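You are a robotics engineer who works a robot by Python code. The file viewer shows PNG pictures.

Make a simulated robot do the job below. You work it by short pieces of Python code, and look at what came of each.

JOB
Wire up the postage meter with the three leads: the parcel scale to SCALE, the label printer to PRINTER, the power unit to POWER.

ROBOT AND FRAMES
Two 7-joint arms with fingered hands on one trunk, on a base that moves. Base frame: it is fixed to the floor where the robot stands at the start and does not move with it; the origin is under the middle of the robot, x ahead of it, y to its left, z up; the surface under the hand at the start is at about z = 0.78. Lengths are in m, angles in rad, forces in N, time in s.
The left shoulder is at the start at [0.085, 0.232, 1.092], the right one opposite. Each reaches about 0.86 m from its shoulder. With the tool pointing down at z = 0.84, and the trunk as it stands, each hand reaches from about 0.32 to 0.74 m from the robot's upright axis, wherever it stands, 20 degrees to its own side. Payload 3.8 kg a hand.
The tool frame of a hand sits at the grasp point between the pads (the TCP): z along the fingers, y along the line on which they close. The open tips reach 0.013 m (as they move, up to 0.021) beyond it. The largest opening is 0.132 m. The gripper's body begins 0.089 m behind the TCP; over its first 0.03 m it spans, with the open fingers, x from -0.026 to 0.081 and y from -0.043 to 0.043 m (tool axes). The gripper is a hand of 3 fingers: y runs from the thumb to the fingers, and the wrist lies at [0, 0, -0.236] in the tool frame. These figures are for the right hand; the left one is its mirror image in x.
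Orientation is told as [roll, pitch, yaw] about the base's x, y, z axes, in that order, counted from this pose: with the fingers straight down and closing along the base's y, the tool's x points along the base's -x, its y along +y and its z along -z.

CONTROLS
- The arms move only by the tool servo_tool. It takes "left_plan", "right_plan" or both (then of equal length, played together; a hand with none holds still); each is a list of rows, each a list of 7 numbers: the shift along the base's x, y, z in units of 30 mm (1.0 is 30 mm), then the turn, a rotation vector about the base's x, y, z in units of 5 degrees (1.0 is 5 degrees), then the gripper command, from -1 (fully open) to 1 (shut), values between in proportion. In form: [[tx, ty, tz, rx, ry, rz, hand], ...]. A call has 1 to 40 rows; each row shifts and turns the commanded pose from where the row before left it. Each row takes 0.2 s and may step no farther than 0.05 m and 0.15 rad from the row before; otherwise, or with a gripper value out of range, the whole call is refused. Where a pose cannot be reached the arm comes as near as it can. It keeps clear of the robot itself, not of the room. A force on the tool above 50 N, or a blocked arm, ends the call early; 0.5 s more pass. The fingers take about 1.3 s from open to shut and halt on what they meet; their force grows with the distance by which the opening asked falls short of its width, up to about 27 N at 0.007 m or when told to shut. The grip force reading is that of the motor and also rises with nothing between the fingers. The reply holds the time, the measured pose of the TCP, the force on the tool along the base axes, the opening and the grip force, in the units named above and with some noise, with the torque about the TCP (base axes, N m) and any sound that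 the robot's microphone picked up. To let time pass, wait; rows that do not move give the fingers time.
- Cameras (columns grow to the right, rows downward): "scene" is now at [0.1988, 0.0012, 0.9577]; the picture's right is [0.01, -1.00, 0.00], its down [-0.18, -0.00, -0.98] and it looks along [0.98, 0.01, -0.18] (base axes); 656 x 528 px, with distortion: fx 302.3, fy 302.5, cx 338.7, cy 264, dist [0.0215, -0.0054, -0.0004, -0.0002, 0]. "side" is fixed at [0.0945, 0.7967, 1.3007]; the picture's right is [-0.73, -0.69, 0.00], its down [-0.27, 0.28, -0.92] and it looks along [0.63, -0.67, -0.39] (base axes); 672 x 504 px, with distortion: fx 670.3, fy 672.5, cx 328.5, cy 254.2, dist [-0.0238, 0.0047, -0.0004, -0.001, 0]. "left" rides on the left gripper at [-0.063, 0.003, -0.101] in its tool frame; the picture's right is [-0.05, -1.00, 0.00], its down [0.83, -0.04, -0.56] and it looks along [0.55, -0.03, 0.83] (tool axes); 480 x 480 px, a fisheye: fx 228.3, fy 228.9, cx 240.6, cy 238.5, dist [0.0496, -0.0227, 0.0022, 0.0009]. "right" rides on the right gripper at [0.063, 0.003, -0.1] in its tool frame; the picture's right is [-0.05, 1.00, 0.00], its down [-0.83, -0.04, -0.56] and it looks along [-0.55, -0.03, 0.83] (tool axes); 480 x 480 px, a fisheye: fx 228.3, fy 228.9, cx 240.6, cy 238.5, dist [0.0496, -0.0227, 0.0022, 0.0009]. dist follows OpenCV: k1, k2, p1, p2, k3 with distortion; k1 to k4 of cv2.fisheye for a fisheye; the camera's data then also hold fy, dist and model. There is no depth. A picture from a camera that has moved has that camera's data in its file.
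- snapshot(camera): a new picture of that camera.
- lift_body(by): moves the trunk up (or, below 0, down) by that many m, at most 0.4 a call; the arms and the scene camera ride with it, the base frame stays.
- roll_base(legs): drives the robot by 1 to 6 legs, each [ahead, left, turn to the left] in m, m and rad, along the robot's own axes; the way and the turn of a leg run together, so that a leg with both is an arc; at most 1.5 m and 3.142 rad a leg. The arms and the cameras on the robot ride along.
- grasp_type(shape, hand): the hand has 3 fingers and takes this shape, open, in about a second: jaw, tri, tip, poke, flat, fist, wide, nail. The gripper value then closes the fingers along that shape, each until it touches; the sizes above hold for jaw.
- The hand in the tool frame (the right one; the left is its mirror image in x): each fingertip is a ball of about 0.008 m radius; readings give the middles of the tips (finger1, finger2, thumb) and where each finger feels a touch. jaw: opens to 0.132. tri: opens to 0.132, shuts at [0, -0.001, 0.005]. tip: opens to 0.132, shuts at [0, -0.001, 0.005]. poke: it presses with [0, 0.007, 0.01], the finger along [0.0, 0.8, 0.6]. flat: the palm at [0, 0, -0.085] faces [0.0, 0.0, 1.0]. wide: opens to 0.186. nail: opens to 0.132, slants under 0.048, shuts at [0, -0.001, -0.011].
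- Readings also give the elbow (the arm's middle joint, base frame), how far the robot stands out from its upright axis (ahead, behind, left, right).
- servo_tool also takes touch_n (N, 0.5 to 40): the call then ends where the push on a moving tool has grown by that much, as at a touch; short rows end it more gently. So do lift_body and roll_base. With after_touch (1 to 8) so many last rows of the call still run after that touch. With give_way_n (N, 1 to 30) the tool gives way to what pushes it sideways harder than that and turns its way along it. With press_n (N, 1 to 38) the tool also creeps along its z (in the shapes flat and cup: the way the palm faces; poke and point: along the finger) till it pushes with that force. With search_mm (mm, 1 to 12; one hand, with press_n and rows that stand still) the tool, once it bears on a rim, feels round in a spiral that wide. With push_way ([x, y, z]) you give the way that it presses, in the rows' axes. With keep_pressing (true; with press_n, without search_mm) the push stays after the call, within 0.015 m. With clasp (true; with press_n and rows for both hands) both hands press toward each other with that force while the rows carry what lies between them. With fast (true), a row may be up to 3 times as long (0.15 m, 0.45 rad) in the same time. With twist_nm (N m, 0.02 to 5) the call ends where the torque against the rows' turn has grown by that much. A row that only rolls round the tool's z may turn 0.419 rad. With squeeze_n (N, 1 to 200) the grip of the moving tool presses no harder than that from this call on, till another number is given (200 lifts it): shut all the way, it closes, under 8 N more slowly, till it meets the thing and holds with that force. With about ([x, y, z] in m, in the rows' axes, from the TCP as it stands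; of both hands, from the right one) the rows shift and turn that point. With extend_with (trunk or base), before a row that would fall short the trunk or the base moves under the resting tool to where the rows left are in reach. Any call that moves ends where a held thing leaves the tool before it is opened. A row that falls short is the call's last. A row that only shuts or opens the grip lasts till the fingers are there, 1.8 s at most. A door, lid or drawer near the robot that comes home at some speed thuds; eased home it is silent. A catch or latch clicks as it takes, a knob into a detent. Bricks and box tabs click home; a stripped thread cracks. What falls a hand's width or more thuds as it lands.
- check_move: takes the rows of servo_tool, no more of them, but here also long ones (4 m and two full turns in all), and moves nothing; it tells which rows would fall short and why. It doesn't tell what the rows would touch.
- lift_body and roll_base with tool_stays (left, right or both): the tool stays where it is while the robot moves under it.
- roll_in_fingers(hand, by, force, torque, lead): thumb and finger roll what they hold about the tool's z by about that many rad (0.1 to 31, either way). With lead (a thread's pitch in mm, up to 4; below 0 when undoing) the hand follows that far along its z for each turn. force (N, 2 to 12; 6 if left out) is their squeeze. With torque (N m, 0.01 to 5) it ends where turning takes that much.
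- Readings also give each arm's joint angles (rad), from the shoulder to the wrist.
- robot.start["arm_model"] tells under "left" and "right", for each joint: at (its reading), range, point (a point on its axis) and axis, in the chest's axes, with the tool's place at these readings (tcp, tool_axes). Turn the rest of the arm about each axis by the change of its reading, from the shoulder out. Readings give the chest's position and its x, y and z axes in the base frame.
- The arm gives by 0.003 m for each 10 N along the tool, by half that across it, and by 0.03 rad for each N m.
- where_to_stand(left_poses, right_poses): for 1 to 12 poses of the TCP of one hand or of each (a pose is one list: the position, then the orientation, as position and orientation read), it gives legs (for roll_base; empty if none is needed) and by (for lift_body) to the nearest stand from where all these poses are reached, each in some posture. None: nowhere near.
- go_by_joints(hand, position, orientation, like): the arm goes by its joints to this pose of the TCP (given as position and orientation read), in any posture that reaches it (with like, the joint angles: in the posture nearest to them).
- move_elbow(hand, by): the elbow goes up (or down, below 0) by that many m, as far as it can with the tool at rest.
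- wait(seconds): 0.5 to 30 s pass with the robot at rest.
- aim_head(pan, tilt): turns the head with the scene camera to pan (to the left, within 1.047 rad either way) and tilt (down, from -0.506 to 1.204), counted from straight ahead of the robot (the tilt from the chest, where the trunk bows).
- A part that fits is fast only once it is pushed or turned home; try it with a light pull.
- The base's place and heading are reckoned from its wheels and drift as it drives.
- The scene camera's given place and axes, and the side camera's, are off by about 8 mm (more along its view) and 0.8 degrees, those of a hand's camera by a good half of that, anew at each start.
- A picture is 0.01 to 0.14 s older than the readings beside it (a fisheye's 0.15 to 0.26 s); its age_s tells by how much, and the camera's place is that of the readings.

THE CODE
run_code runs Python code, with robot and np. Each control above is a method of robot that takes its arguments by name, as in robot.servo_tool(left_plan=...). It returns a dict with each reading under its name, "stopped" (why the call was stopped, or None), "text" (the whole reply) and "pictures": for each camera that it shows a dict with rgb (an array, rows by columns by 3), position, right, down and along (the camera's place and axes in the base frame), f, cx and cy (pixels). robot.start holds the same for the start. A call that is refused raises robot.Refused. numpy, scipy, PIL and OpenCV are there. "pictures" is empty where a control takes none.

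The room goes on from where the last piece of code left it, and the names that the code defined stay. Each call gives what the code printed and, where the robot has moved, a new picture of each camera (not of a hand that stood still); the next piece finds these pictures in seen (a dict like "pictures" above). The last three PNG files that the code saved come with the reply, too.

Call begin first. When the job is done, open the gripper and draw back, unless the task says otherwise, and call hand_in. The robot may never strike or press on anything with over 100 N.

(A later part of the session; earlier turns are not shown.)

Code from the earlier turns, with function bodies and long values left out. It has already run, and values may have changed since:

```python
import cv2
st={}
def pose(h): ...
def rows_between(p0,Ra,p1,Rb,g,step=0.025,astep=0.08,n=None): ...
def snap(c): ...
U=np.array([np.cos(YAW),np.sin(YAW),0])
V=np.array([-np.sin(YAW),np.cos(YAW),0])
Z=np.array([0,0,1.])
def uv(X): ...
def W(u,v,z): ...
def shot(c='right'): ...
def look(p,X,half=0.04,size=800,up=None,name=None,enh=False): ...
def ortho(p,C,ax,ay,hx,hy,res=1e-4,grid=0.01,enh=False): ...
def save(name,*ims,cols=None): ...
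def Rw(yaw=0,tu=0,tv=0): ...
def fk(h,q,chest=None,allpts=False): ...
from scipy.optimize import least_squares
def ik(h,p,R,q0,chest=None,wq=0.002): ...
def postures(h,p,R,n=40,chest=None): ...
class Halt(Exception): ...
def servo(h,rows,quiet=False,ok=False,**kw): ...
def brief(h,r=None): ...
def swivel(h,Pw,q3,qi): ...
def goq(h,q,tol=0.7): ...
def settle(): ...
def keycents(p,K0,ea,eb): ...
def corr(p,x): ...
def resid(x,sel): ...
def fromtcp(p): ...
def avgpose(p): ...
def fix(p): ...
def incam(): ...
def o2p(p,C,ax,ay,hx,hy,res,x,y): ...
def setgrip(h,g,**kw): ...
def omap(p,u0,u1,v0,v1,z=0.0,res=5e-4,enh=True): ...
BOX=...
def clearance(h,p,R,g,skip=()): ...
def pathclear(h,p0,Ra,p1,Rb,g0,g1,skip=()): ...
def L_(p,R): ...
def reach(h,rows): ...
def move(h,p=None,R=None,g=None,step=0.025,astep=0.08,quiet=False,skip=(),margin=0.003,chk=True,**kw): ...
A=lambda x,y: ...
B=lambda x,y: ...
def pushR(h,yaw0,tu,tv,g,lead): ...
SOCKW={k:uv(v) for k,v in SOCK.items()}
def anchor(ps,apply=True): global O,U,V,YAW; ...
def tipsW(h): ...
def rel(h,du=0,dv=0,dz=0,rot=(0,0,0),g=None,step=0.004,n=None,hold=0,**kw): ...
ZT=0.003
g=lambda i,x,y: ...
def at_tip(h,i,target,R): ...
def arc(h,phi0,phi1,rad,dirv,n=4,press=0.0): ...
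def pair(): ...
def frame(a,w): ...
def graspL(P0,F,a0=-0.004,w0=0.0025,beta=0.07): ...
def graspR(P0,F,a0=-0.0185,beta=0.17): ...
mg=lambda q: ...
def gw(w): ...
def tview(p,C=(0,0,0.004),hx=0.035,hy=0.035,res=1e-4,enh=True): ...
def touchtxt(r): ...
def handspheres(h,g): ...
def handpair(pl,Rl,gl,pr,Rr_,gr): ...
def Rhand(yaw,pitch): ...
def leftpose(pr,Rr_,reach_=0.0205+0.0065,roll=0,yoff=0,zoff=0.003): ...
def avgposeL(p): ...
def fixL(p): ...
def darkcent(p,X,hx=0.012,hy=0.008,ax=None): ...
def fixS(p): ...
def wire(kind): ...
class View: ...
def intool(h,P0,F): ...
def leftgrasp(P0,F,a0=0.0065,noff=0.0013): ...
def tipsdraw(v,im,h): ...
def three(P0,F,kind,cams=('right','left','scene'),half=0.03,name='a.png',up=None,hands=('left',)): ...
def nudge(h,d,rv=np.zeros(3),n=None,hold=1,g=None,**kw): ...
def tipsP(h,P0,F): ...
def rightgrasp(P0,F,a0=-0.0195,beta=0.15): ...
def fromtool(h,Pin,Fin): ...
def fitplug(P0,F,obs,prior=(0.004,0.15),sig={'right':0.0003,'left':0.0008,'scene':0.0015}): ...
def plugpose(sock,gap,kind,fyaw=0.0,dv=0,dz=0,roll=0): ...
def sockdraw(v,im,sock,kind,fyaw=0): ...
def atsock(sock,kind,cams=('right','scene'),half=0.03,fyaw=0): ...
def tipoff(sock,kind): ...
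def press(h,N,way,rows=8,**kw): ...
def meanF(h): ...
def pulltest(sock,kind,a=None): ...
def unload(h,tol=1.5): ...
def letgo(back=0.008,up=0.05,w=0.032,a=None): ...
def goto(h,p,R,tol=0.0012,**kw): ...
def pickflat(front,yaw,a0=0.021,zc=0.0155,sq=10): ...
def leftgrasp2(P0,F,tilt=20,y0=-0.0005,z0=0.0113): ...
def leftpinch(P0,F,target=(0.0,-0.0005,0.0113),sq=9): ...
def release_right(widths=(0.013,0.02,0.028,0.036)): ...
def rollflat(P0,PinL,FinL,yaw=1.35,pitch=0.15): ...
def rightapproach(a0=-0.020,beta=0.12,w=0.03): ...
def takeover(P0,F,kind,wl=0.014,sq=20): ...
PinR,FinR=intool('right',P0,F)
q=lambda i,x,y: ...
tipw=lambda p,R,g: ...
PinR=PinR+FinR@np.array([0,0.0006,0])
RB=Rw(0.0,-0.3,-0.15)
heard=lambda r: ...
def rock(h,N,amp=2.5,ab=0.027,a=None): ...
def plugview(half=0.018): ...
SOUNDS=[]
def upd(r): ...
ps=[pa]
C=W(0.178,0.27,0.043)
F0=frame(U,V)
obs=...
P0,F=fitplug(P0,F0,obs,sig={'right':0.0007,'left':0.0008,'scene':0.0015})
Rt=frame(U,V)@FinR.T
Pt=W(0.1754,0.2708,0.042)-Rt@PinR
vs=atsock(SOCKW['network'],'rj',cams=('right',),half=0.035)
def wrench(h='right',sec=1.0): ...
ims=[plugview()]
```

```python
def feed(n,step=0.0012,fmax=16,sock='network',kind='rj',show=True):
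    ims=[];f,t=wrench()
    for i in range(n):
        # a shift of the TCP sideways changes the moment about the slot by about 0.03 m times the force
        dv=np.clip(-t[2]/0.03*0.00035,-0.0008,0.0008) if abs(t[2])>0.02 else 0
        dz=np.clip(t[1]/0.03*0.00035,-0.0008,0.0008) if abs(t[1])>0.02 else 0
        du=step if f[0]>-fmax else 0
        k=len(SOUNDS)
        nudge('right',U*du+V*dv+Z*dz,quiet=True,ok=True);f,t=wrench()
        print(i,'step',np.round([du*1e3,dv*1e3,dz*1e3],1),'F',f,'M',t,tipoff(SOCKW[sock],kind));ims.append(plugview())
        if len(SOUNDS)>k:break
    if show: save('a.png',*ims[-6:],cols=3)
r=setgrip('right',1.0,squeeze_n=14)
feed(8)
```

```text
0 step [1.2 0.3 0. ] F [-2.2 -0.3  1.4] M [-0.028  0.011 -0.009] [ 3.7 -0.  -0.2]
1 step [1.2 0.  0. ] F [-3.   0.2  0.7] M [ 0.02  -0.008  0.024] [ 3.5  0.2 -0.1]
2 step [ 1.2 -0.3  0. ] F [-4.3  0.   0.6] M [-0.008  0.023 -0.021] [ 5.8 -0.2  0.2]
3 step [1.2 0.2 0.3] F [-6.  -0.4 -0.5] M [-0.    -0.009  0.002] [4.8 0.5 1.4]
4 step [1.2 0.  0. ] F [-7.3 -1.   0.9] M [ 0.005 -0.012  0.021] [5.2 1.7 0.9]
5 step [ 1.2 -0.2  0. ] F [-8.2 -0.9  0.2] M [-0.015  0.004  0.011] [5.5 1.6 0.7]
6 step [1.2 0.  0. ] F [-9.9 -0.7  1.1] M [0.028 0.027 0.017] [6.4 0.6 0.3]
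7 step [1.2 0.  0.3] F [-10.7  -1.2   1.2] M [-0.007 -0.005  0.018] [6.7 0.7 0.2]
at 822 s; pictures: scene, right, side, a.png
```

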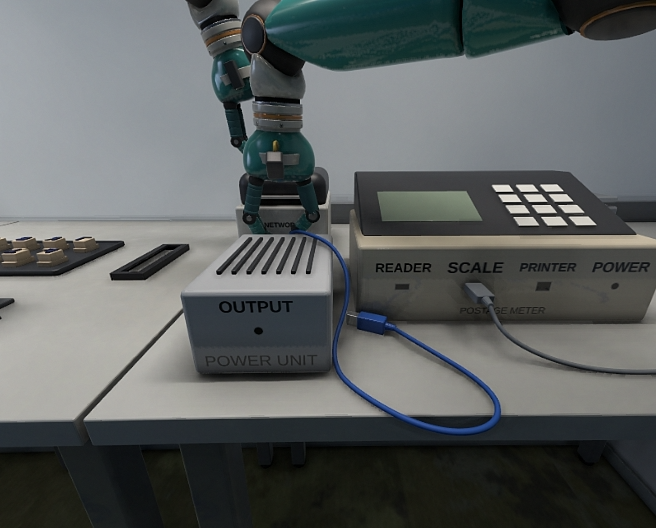

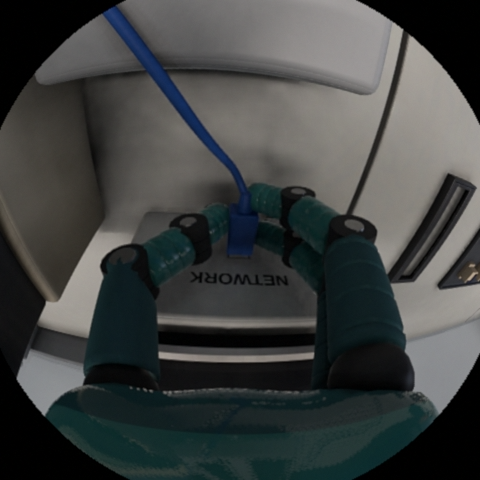

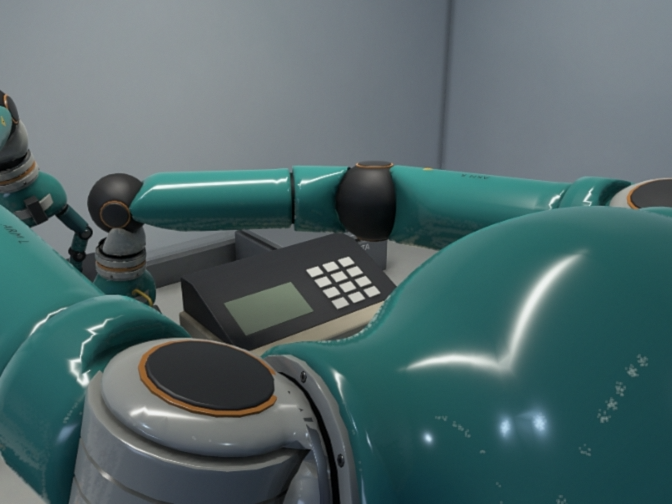

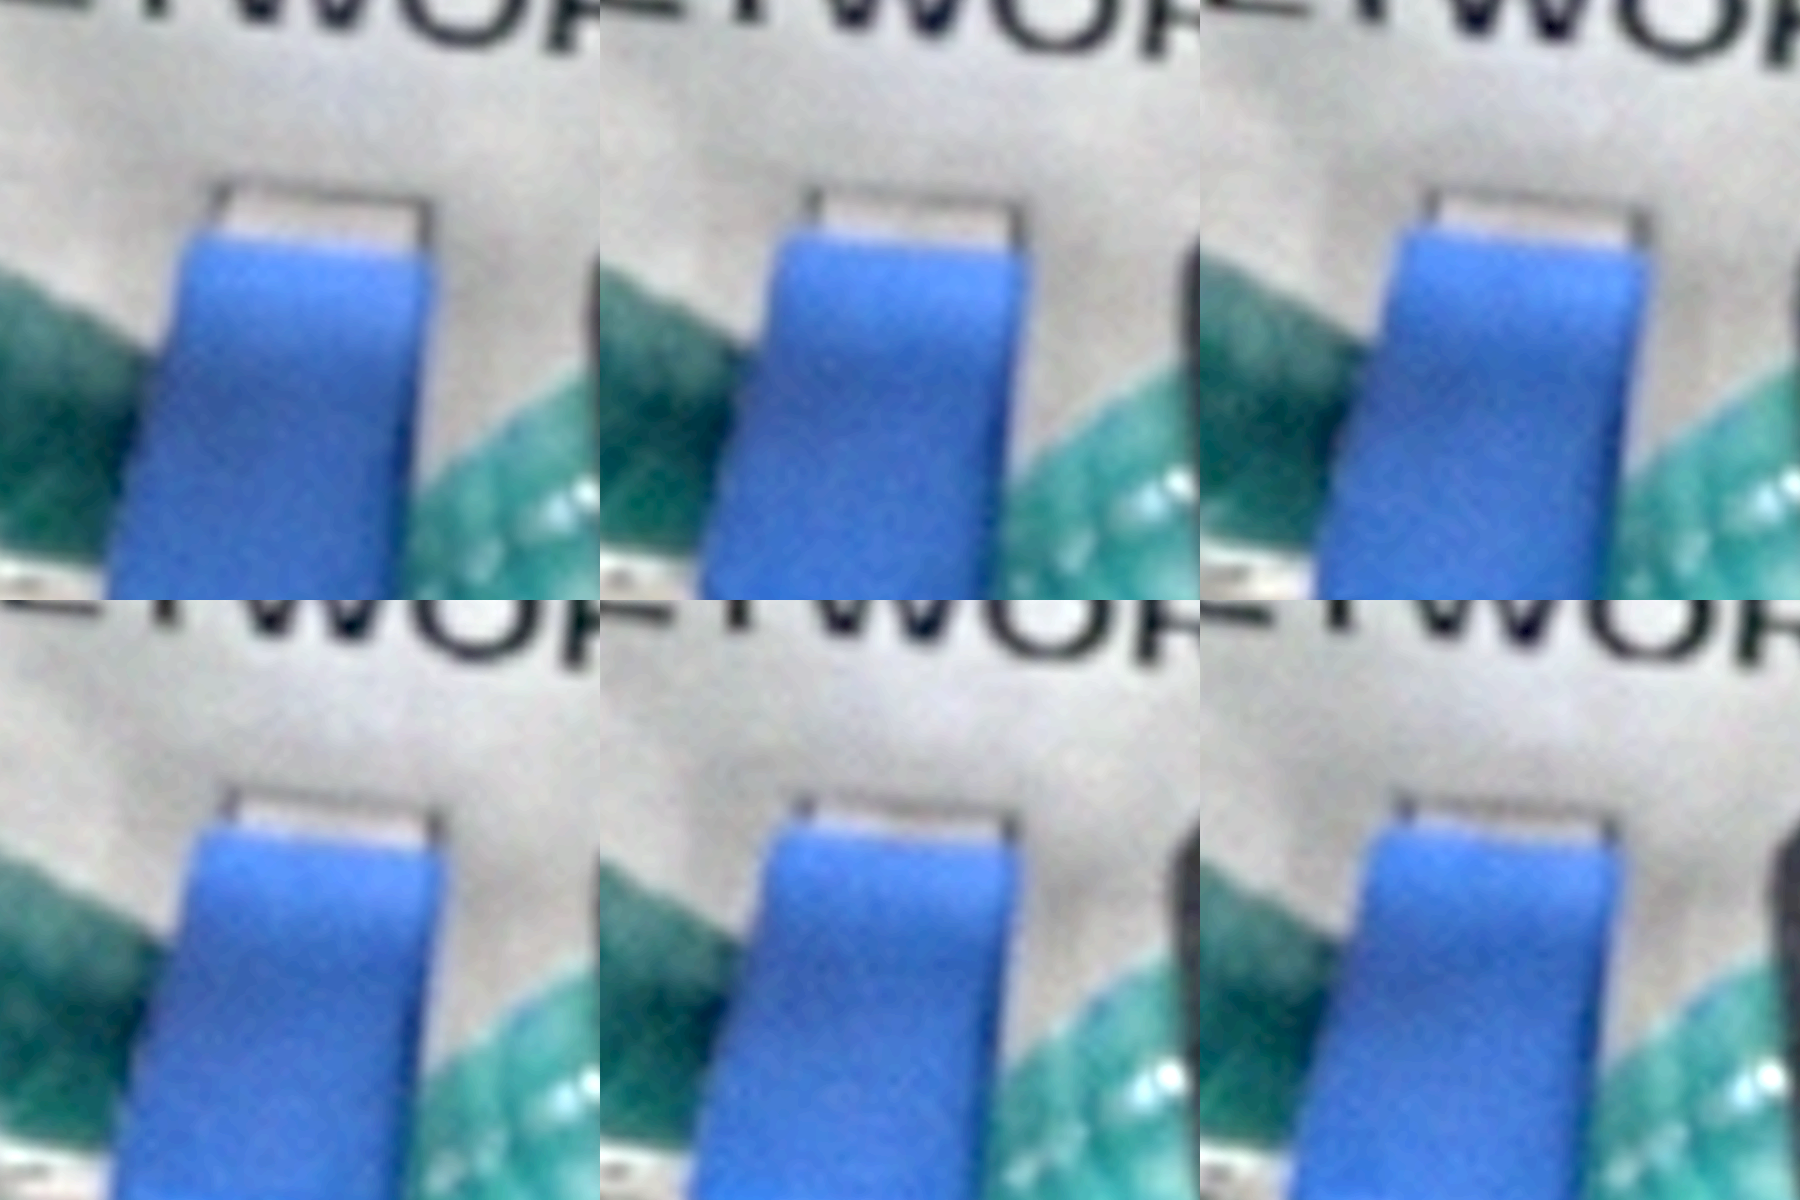

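```python
feed(8,fmax=20)
```

```text
>>> HEARD snap 824.5
0 step [ 1.2  0.  -0.2] F [-7.5 -1.2  0.9] M [-0.022  0.012  0.013] [ 8.4  0.5 -0.1]
at 826 s; pictures: scene, side, a.png
```

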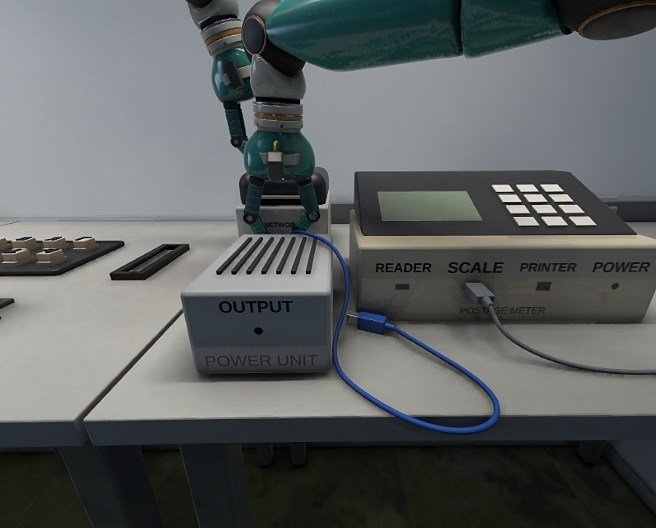

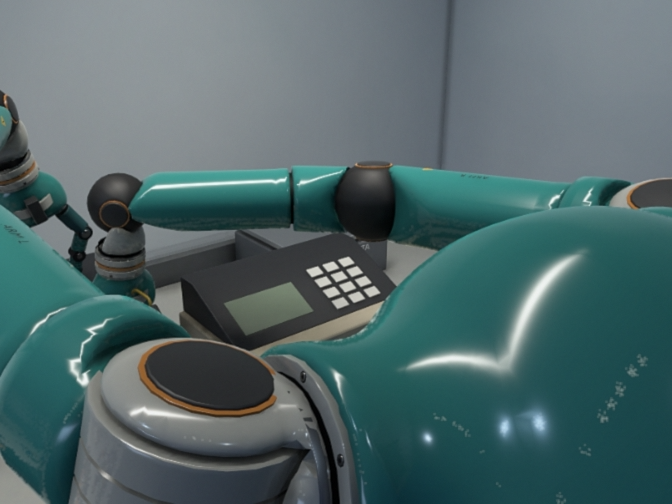

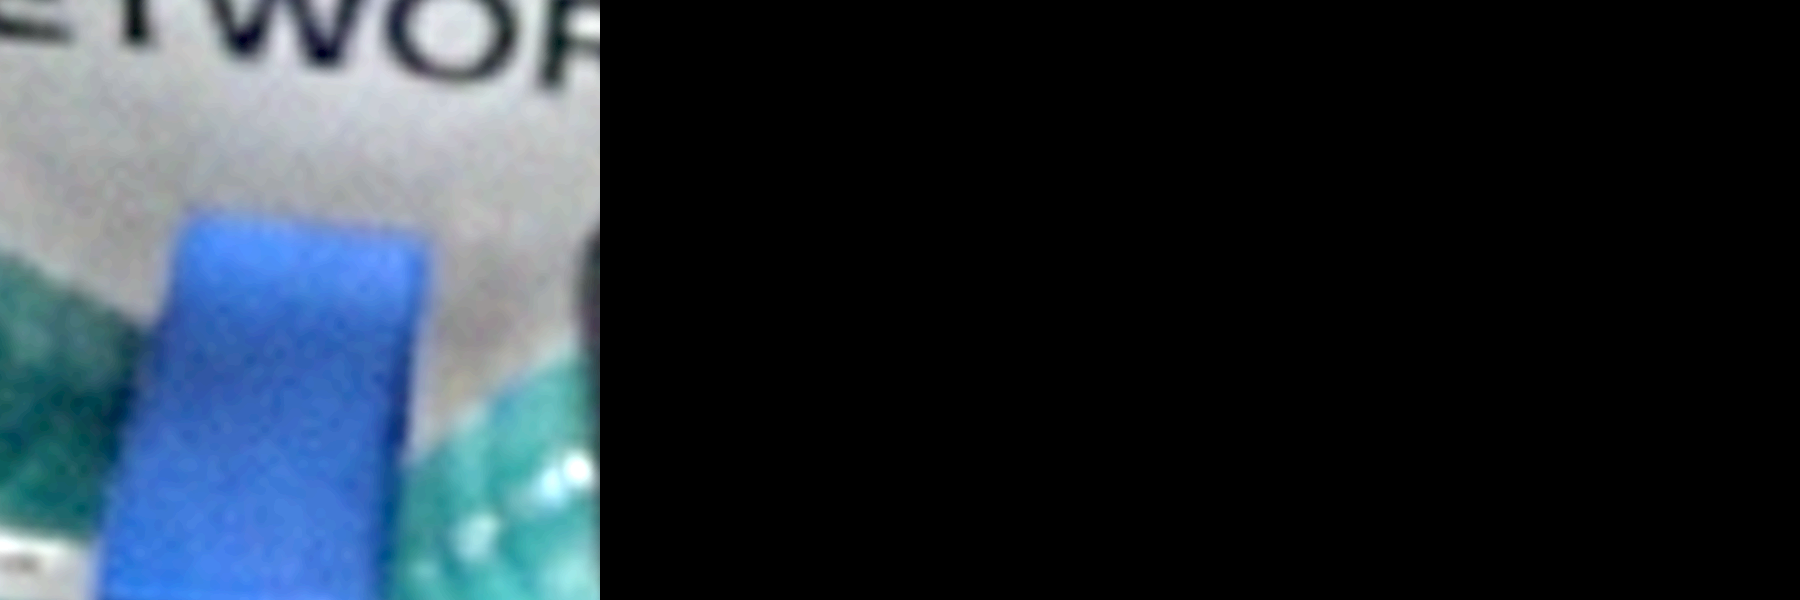

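```python
feed(2,fmax=10,show=False)
ims=[plugview()]
def pull(fgoal=4.0,sock='network',kind='rj'):
    f,t=wrench()
    nudge('right',U*min(f[0],0)*0.0004,n=2,quiet=True,ok=True);f,t=wrench()
    for i in range(7):
        dv=np.clip(-t[2]/0.03*0.00035,-0.0008,0.0008) if abs(t[2])>0.02 else 0
        dz=np.clip(t[1]/0.03*0.00035,-0.0008,0.0008) if abs(t[1])>0.02 else 0
        nudge('right',-U*0.0009+V*dv+Z*dz,quiet=True,ok=True);f,t=wrench();print('pull',f,t,tipoff(SOCKW[sock],kind))
        if f[0]>fgoal:break
pull(3.8);ims.append(plugview())
r=nudge('right',U*0.003,n=2,quiet=True,ok=True);feed(2,fmax=7,show=False)
r=letgo()
r=nudge('left',Z*0.04,n=5,ok=True)
ims.append(View(fix(shot()),W(0.178,0.27,0.043),half=0.035,up=Z).im)
save('a.png',*ims,cols=3)
```

```text
0 step [1.2 0.  0. ] F [-9.2 -0.3  1.4] M [-0.016 -0.002 -0.03 ] [10.2  0.5 -0.5]
1 step [1.2 0.4 0. ] F [-8.6 -1.  -0.2] M [0.006 0.001 0.008] [10.3  1.  -0.1]
pull [-1.3  0.1  0.2] [-0.008  0.002 -0.014] [10.5  0.8  1.5]
pull [-0.3  0.5 -0.3] [-0.006  0.006 -0.012] [10.4  0.7  1.3]
pull [2.4 1.1 0.2] [-0.003 -0.018 -0.052] [10.1  0.5  1.1]
pull [ 4.4 -0.3  0.3] [0.006 0.001 0.009] [10.1 -0.1  0.7]
0 step [1.2 0.  0. ] F [-4.6 -1.7  1. ] M [-0.024  0.022  0.034] [11.6  1.7 -0.1]
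1 step [ 1.2 -0.4  0.3] F [-6.4 -1.3  0.9] M [-0.01   0.006 -0.008] [11.7  1.7 -0.2]
unloaded [-1.6 -0.7  0.6]
right uvz [0.1499 0.2678 0.098 ] ori [ 0.038  -0.127   0.1534] Fuvz [-0.6771 -0.2038  0.6   ] w 0.0326 gf 0.0 t 859.4 | left_still pressing with: 18 | left_touch: [-, [0.0163, 0.0122, 0.0139], -]
left uvz [0.2642 0.2956 0.186 ] ori [-0.304  -0.149   0.0224] Fuvz [-0.0839 -0.1139 -0.2   ] w 0.0106 gf 0.0 t 860.9
at 861 s; pictures: scene, right, left, side, a.png
```

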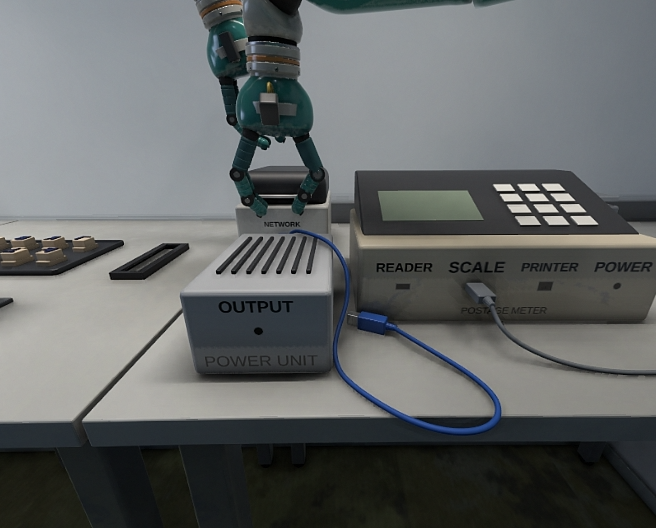

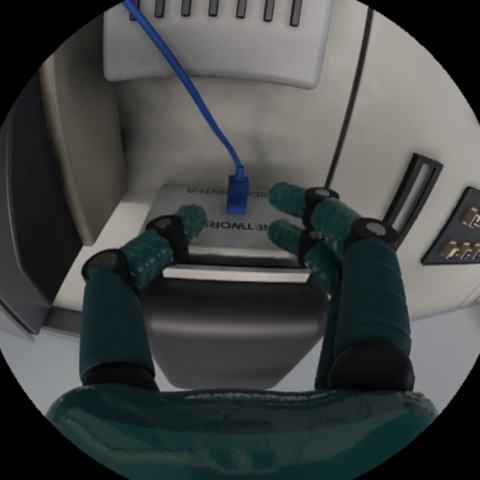

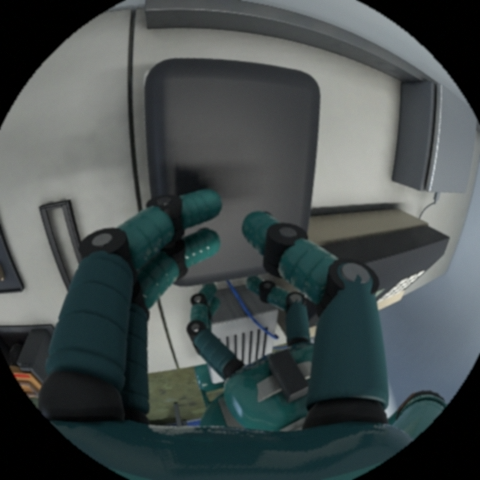

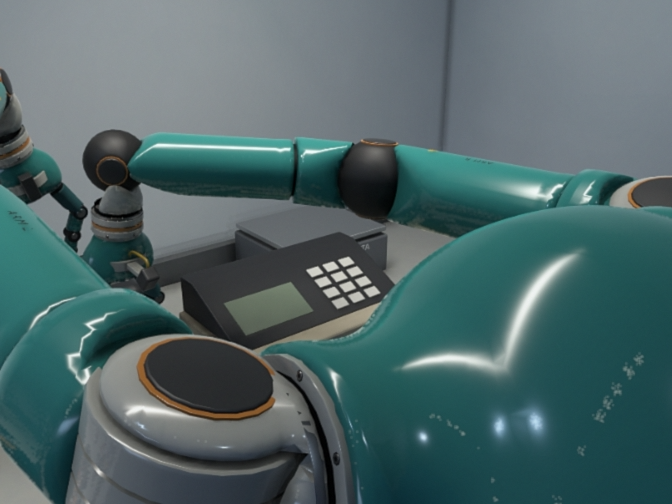

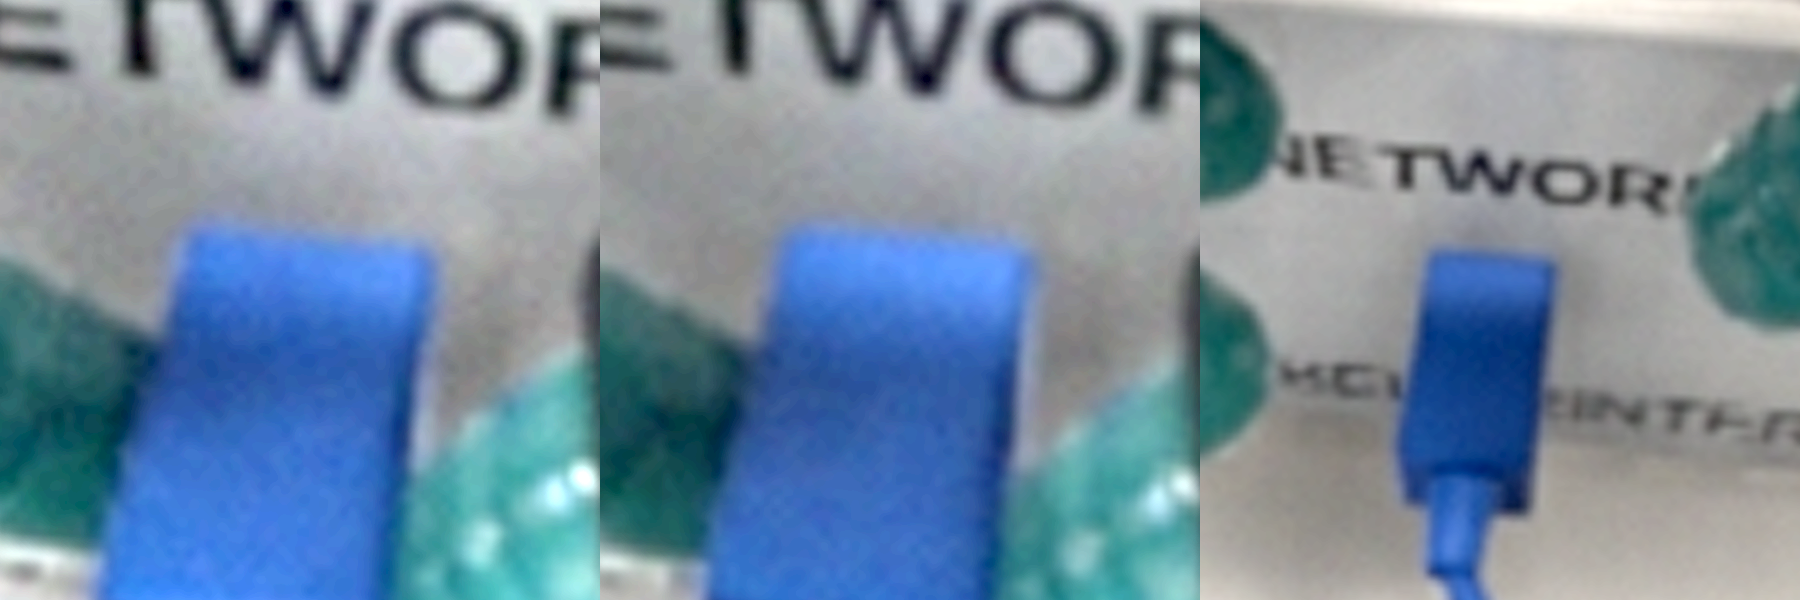

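```python
BOX['printer']=[0.181,0.372,0.2,0.342,0.141]
r=move('left',W(0.2,0.42,0.30),Rw(0,-0.3,-0.1),quiet=True)
r=move('left',W(0.06,0.45,0.38),Rw(0,-0.2,0),quiet=True)
r=move('right',W(0.11,0.265,0.17),Rw(0.1),step=0.012,quiet=True)
r=move('right',W(0.0,0.12,0.17),Rw(0.8),quiet=True)
r=move('right',W(-0.03,0.10,0.13),Rw(1.4),g=gw(0.06));settle()
pA=fix(shot())
save('a.png',omap(pA,-0.16,0.06,0.0,0.24,ZT+0.012,0.00025))
```

```text
right uvz [-0.0271  0.0992  0.1311] ori [-0.006   0.001   1.4004] Fuvz [-0.791  -0.1199  0.    ] w 0.0594 gf 0.0 t 871.5
at 872 s; pictures: scene, right, left, side, a.png
```

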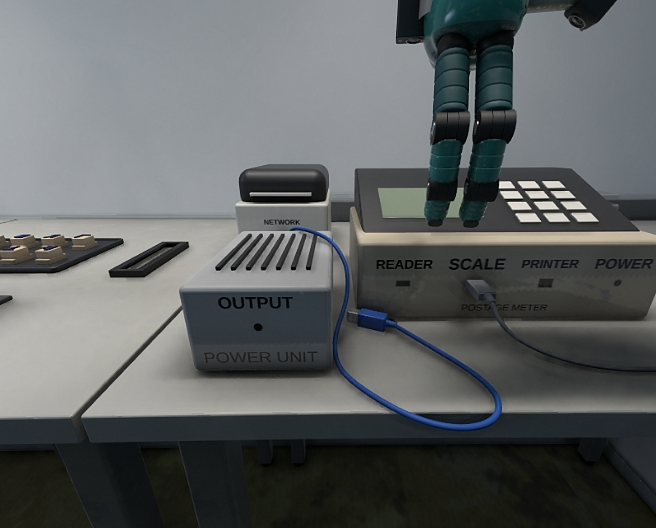

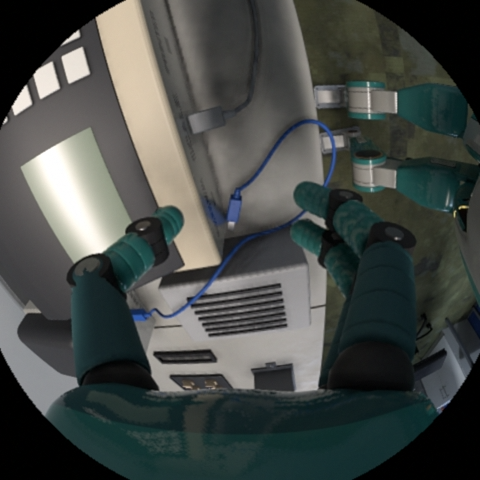

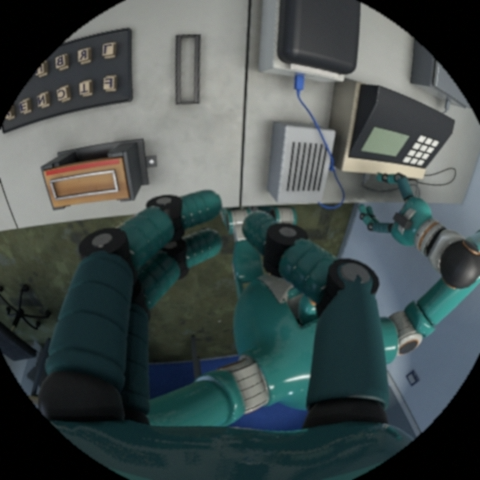

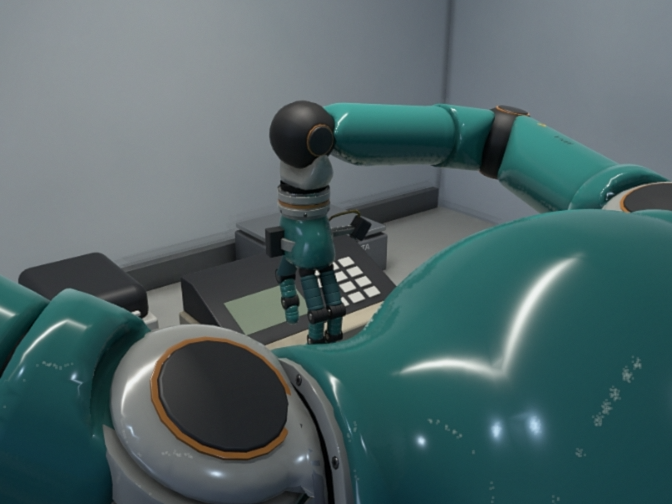

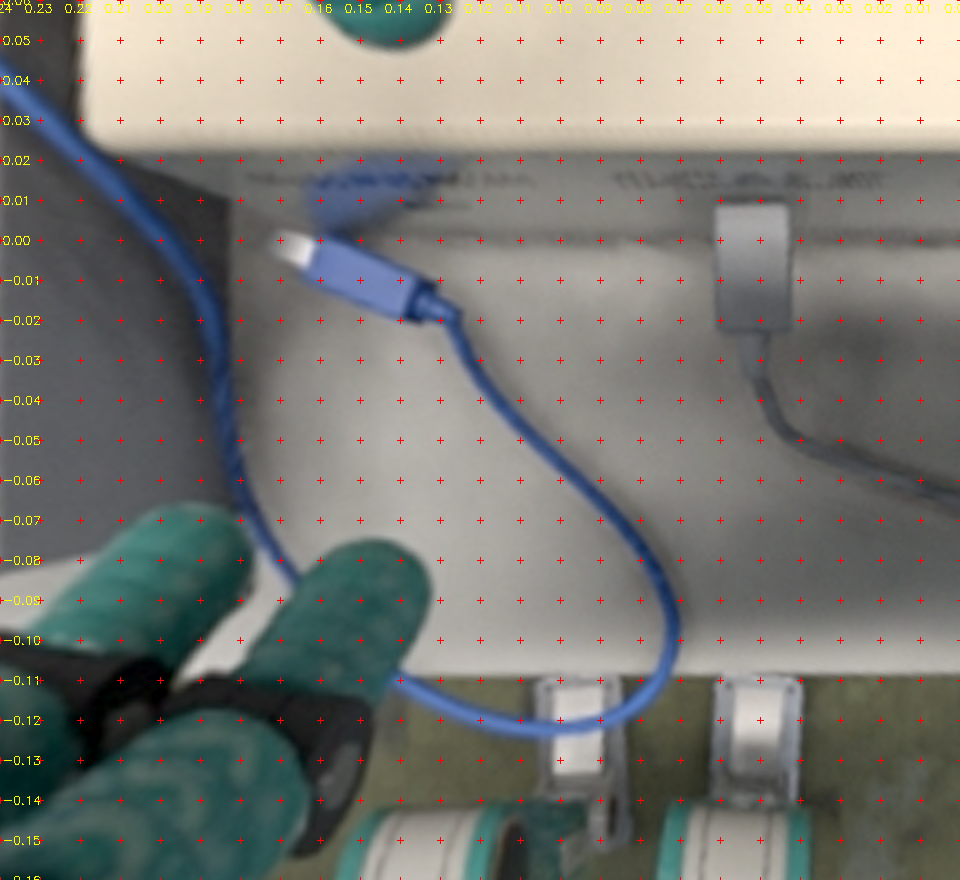

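```python
Rd=Rw(-0.5);gd=gw(0.04)
print(reach('right',rows_between(*pose('right'),W(-0.10,0.078,0.06),Rd,gd,0.025,0.08)+rows_between(W(-0.10,0.078,0.06),Rd,W(-0.135,0.03,0.012),Rd,gd,0.025,0.08))[:400])
r=move('right',W(-0.07,0.09,0.13),Rw(0.3),g=gd,quiet=True)
r=goto('right',W(-0.10,0.078,0.055),Rd,step=0.012)
pA=fix(shot());print(tipsW('right'))
im=omap(pA,-0.16,0.02,0.0,0.20,ZT+0.003,0.00022)
for t in tipsW('right'): cv2.circle(im,(int((0.2-t[1])/0.00022),int((0.02-t[0])/0.00022)),36,(255,255,0),1)
save('a.png',im)
```

```text
every row is in reach
right fingertips at the last pose, as now bent (base frame): [[0.507, 0.291, 0.786], [0.526, 0.277, 0.786], [0.47, 0.223, 0.787]]
right uvz [-0.1012  0.0779  0.0547] ori [ 0.001  -0.001  -0.4966] Fuvz [1.0576 0.3626 0.5   ] w 0.0397 gf 0.1 t 878.9 | left_mean force: [-0.39, 0.23, -0.07] | right_mean force: [-0.14, 0.28, -0.45]
[[-0.0985  0.1084  0.0497]
 [-0.0771  0.0967  0.0496]
 [-0.1154  0.0522  0.0506]]
at 879 s; pictures: scene, right, side, a.png
```

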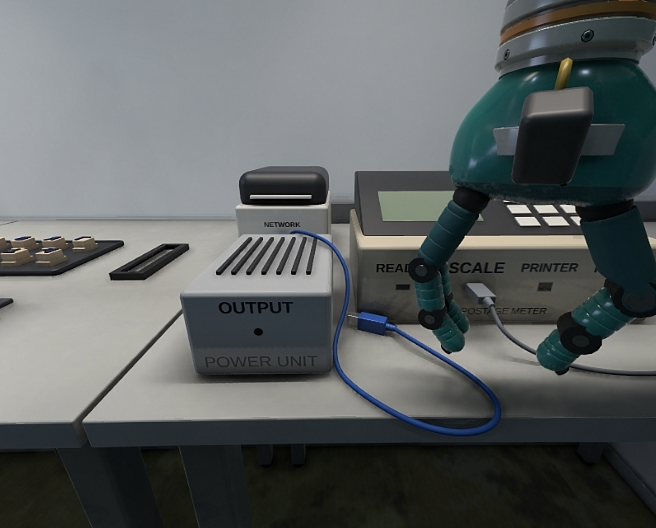

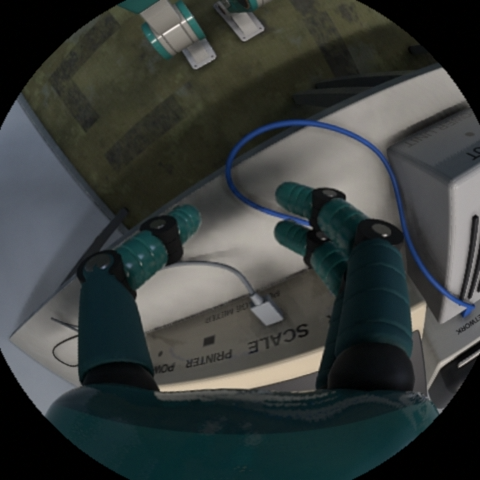

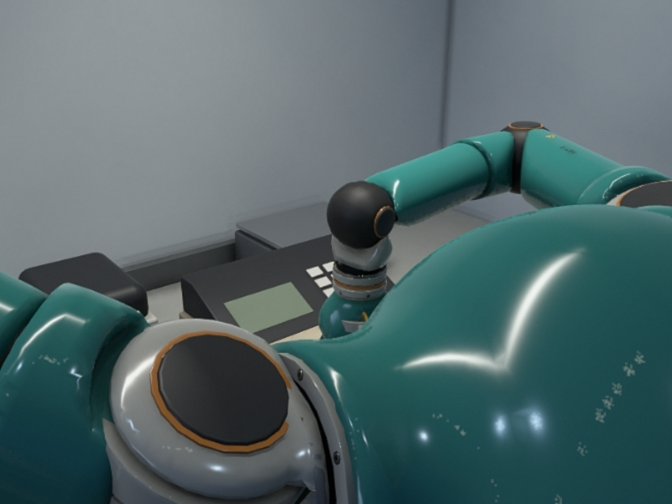

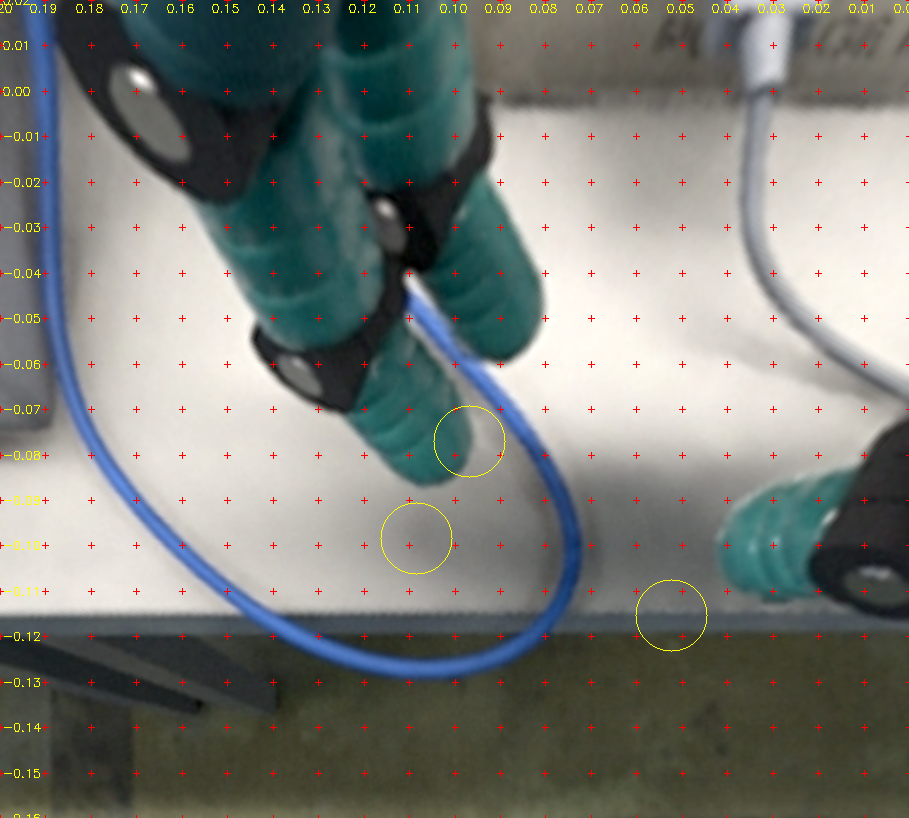

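```python
r=goto('right',W(-0.1025,0.081,ZT+0.022),Rd,step=0.006,skip=('table',))
r=nudge('right',-Z*0.01,n=8,touch_n=2,ok=True)
print(uv(pose('right')[0]))
r=nudge('right',Z*0.0005,hold=1)
yd=Rd[:,1]
r=nudge('right',-yd*0.032-U*0.003,n=8,hold=1,ok=True,touch_n=5)
pA=fix(shot());print(tipsW('right'))
save('a.png',omap(pA,-0.18,0.02,-0.02,0.20,ZT+0.003,0.00025))
```

```text
right uvz [-0.1031  0.0817  0.0254] ori [-0.002  -0.001  -0.5056] Fuvz [ 0.2427 -0.2666 -0.1   ] w 0.0397 gf 0.1 t 881.4 | left_mean force: [0.26, 0.1, -0.23] | right_mean force: [-0.2, 0.07, -0.12]
right uvz [-0.1031  0.0815  0.0151] ori [ 0.     -0.001  -0.5056] Fuvz [-0.1648  1.0876  1.5   ] w 0.0397 gf 0.0 t 883.5 | right_touch: [-, [-0.0113, 0.0265, 0.0136], -]
[-0.1031  0.0815  0.0151]
right uvz [-0.1017  0.0792  0.0141] ori [ 0.     -0.001  -0.5056] Fuvz [ 0.4854 -0.5333  1.5   ] w 0.0397 gf 0.0 t 884.2 | right_touch: [-, [-0.011, 0.0283, 0.015], -]
right uvz [-0.1199  0.0523  0.0142] ori [ 0.     -0.001  -0.5056] Fuvz [-0.791  -0.1199 -0.1   ] w 0.0397 gf 0.0 t 886.2
[[-0.1169  0.0827  0.0092]
 [-0.0956  0.0708  0.0091]
 [-0.1343  0.0268  0.0101]]
at 886 s; pictures: scene, right, side, a.png
```

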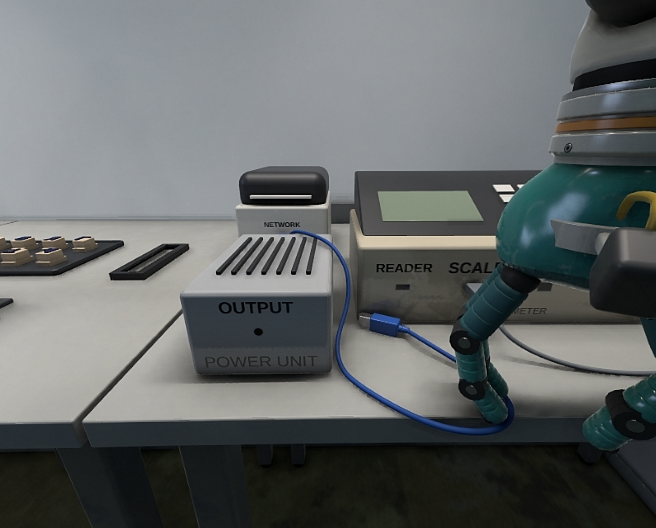

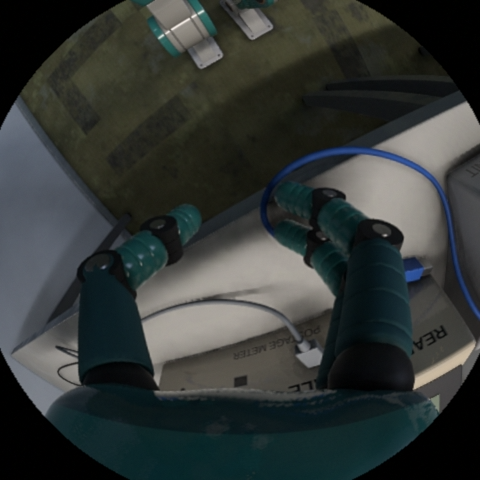

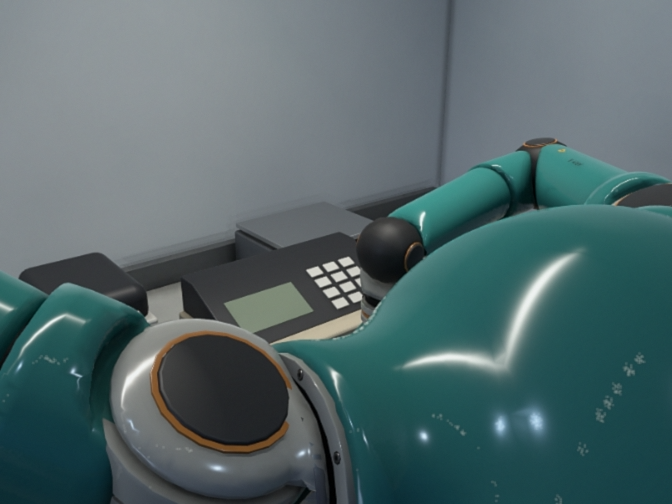

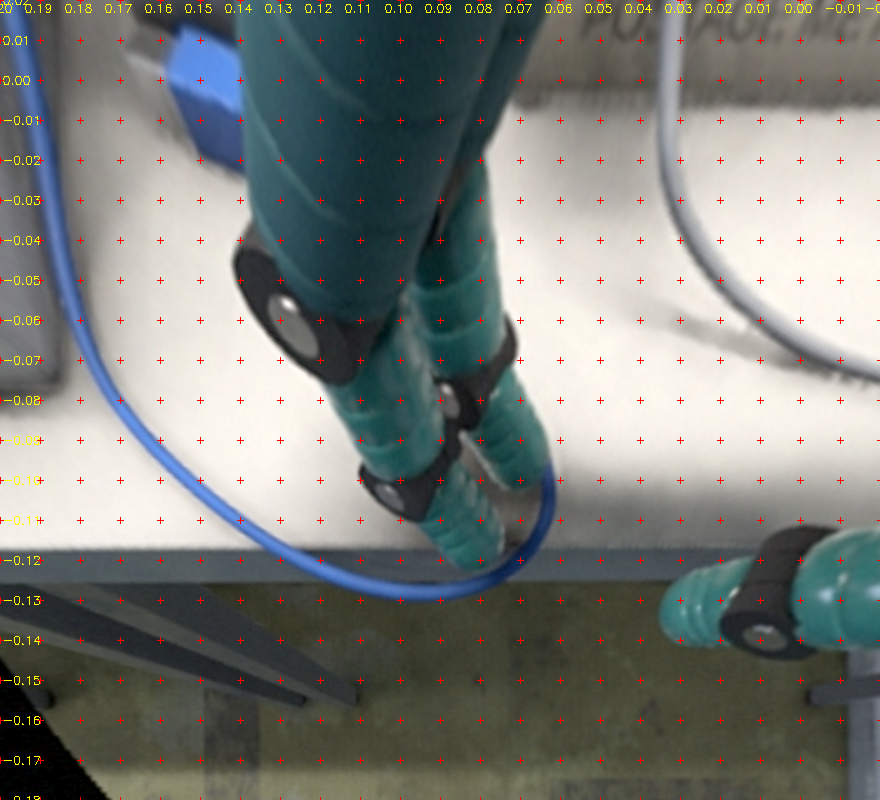

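```python
d=-U*0.010-V*0.033
print(reach('right',rows_between(*pose('right'),pose('right')[0]+d,Rd,gd,0.025,0.08))[:100])
r=nudge('right',d,n=8,hold=1,ok=True,touch_n=5)
pA=fix(shot());print(tipsW('right'))
save('a.png',omap(pA,-0.18,0.02,-0.02,0.20,ZT+0.003,0.00025))
```

```text
every row is in reach
right fingertips at the last pose, as now bent (base frame): [[0.504, 0.271, 0
right uvz [-0.1299  0.0187  0.0156] ori [-0.002  -0.001  -0.5056] Fuvz [-0.0899  0.5932  0.6   ] w 0.04 gf 0.0 t 888.3
[[-0.1269  0.0492  0.0105]
 [-0.1056  0.0373  0.0105]
 [-0.1443 -0.0068  0.0116]]
at 888 s; pictures: scene, right, side, a.png
```

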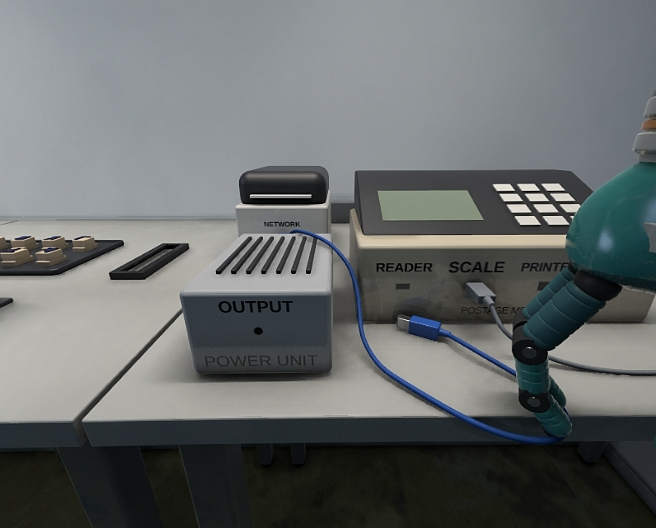

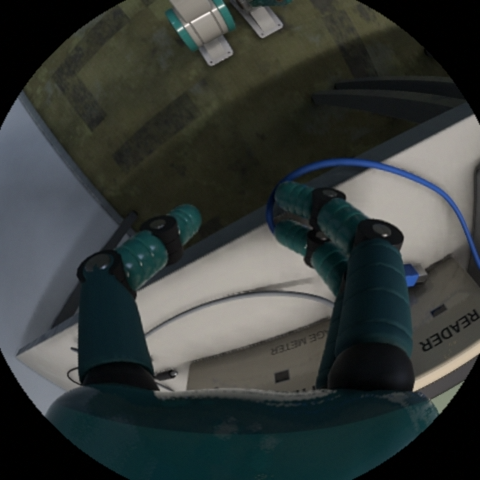

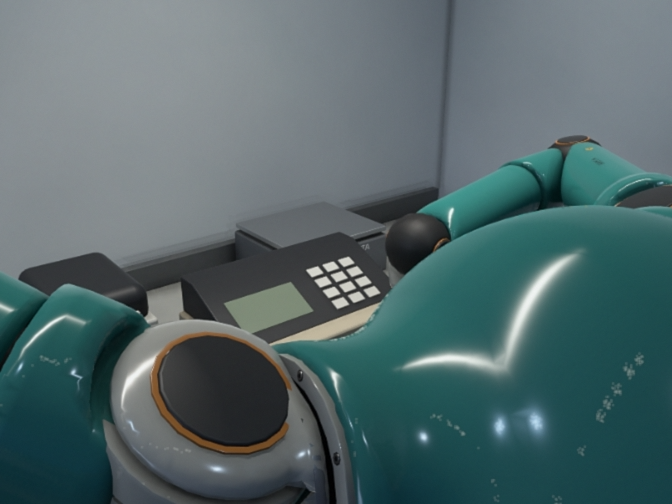

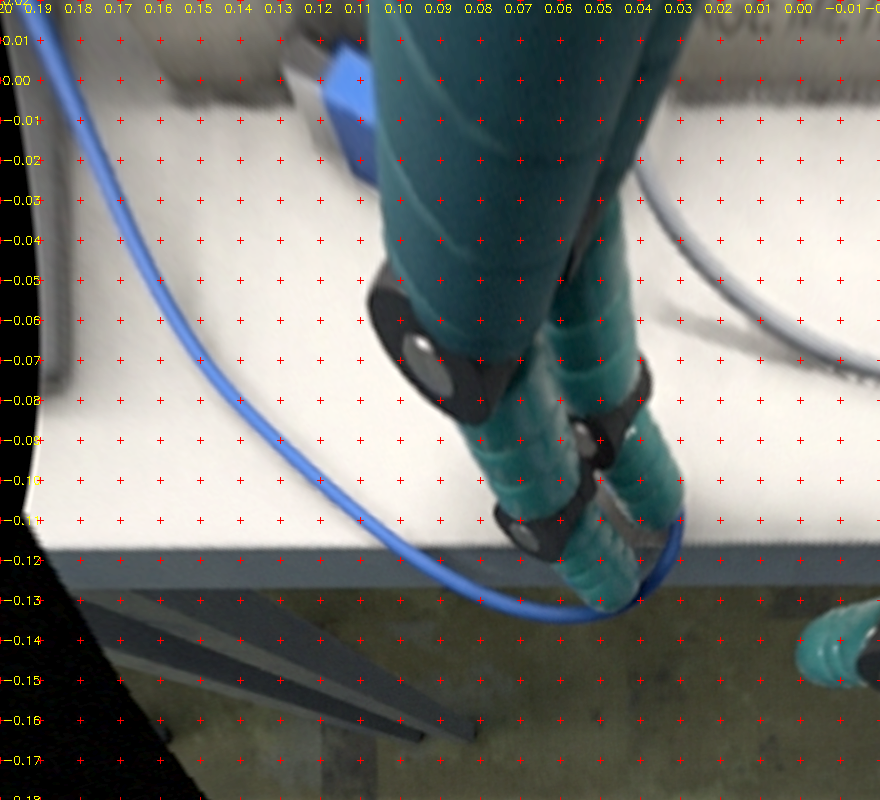

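```python
p_=pose('right')[0]
t=reach('right',rows_between(p_,Rd,p_-U*0.042,Rd,gd,0.01,0.08));print(t[:300])
if 'fall short' not in t:
    r=nudge('right',-U*0.02,n=5,ok=True,touch_n=5)
    r=nudge('right',-U*0.02-Z*0.003,n=5,hold=1,ok=True,touch_n=5)
pA=fix(shot());print(tipsW('right'))
save('a.png',omap(pA,-0.18,0.02,-0.02,0.20,ZT+0.008,0.00025))
```

```text
right hand would fall short: row 1, 3, 4, 5 (row 1: joint 4 at its end (1 is at the shoulder); short by 0.008 m and 0.0 rad; another posture of the arm reaches the last pose; with extend_with the robot looks for a place from which the rows are in reach)
right fingertips at the last pose, as now bent
[[-0.1269  0.0492  0.0105]
 [-0.1056  0.0373  0.0105]
 [-0.1443 -0.0068  0.0116]]
at 888 s; pictures: scene, side, a.png
```

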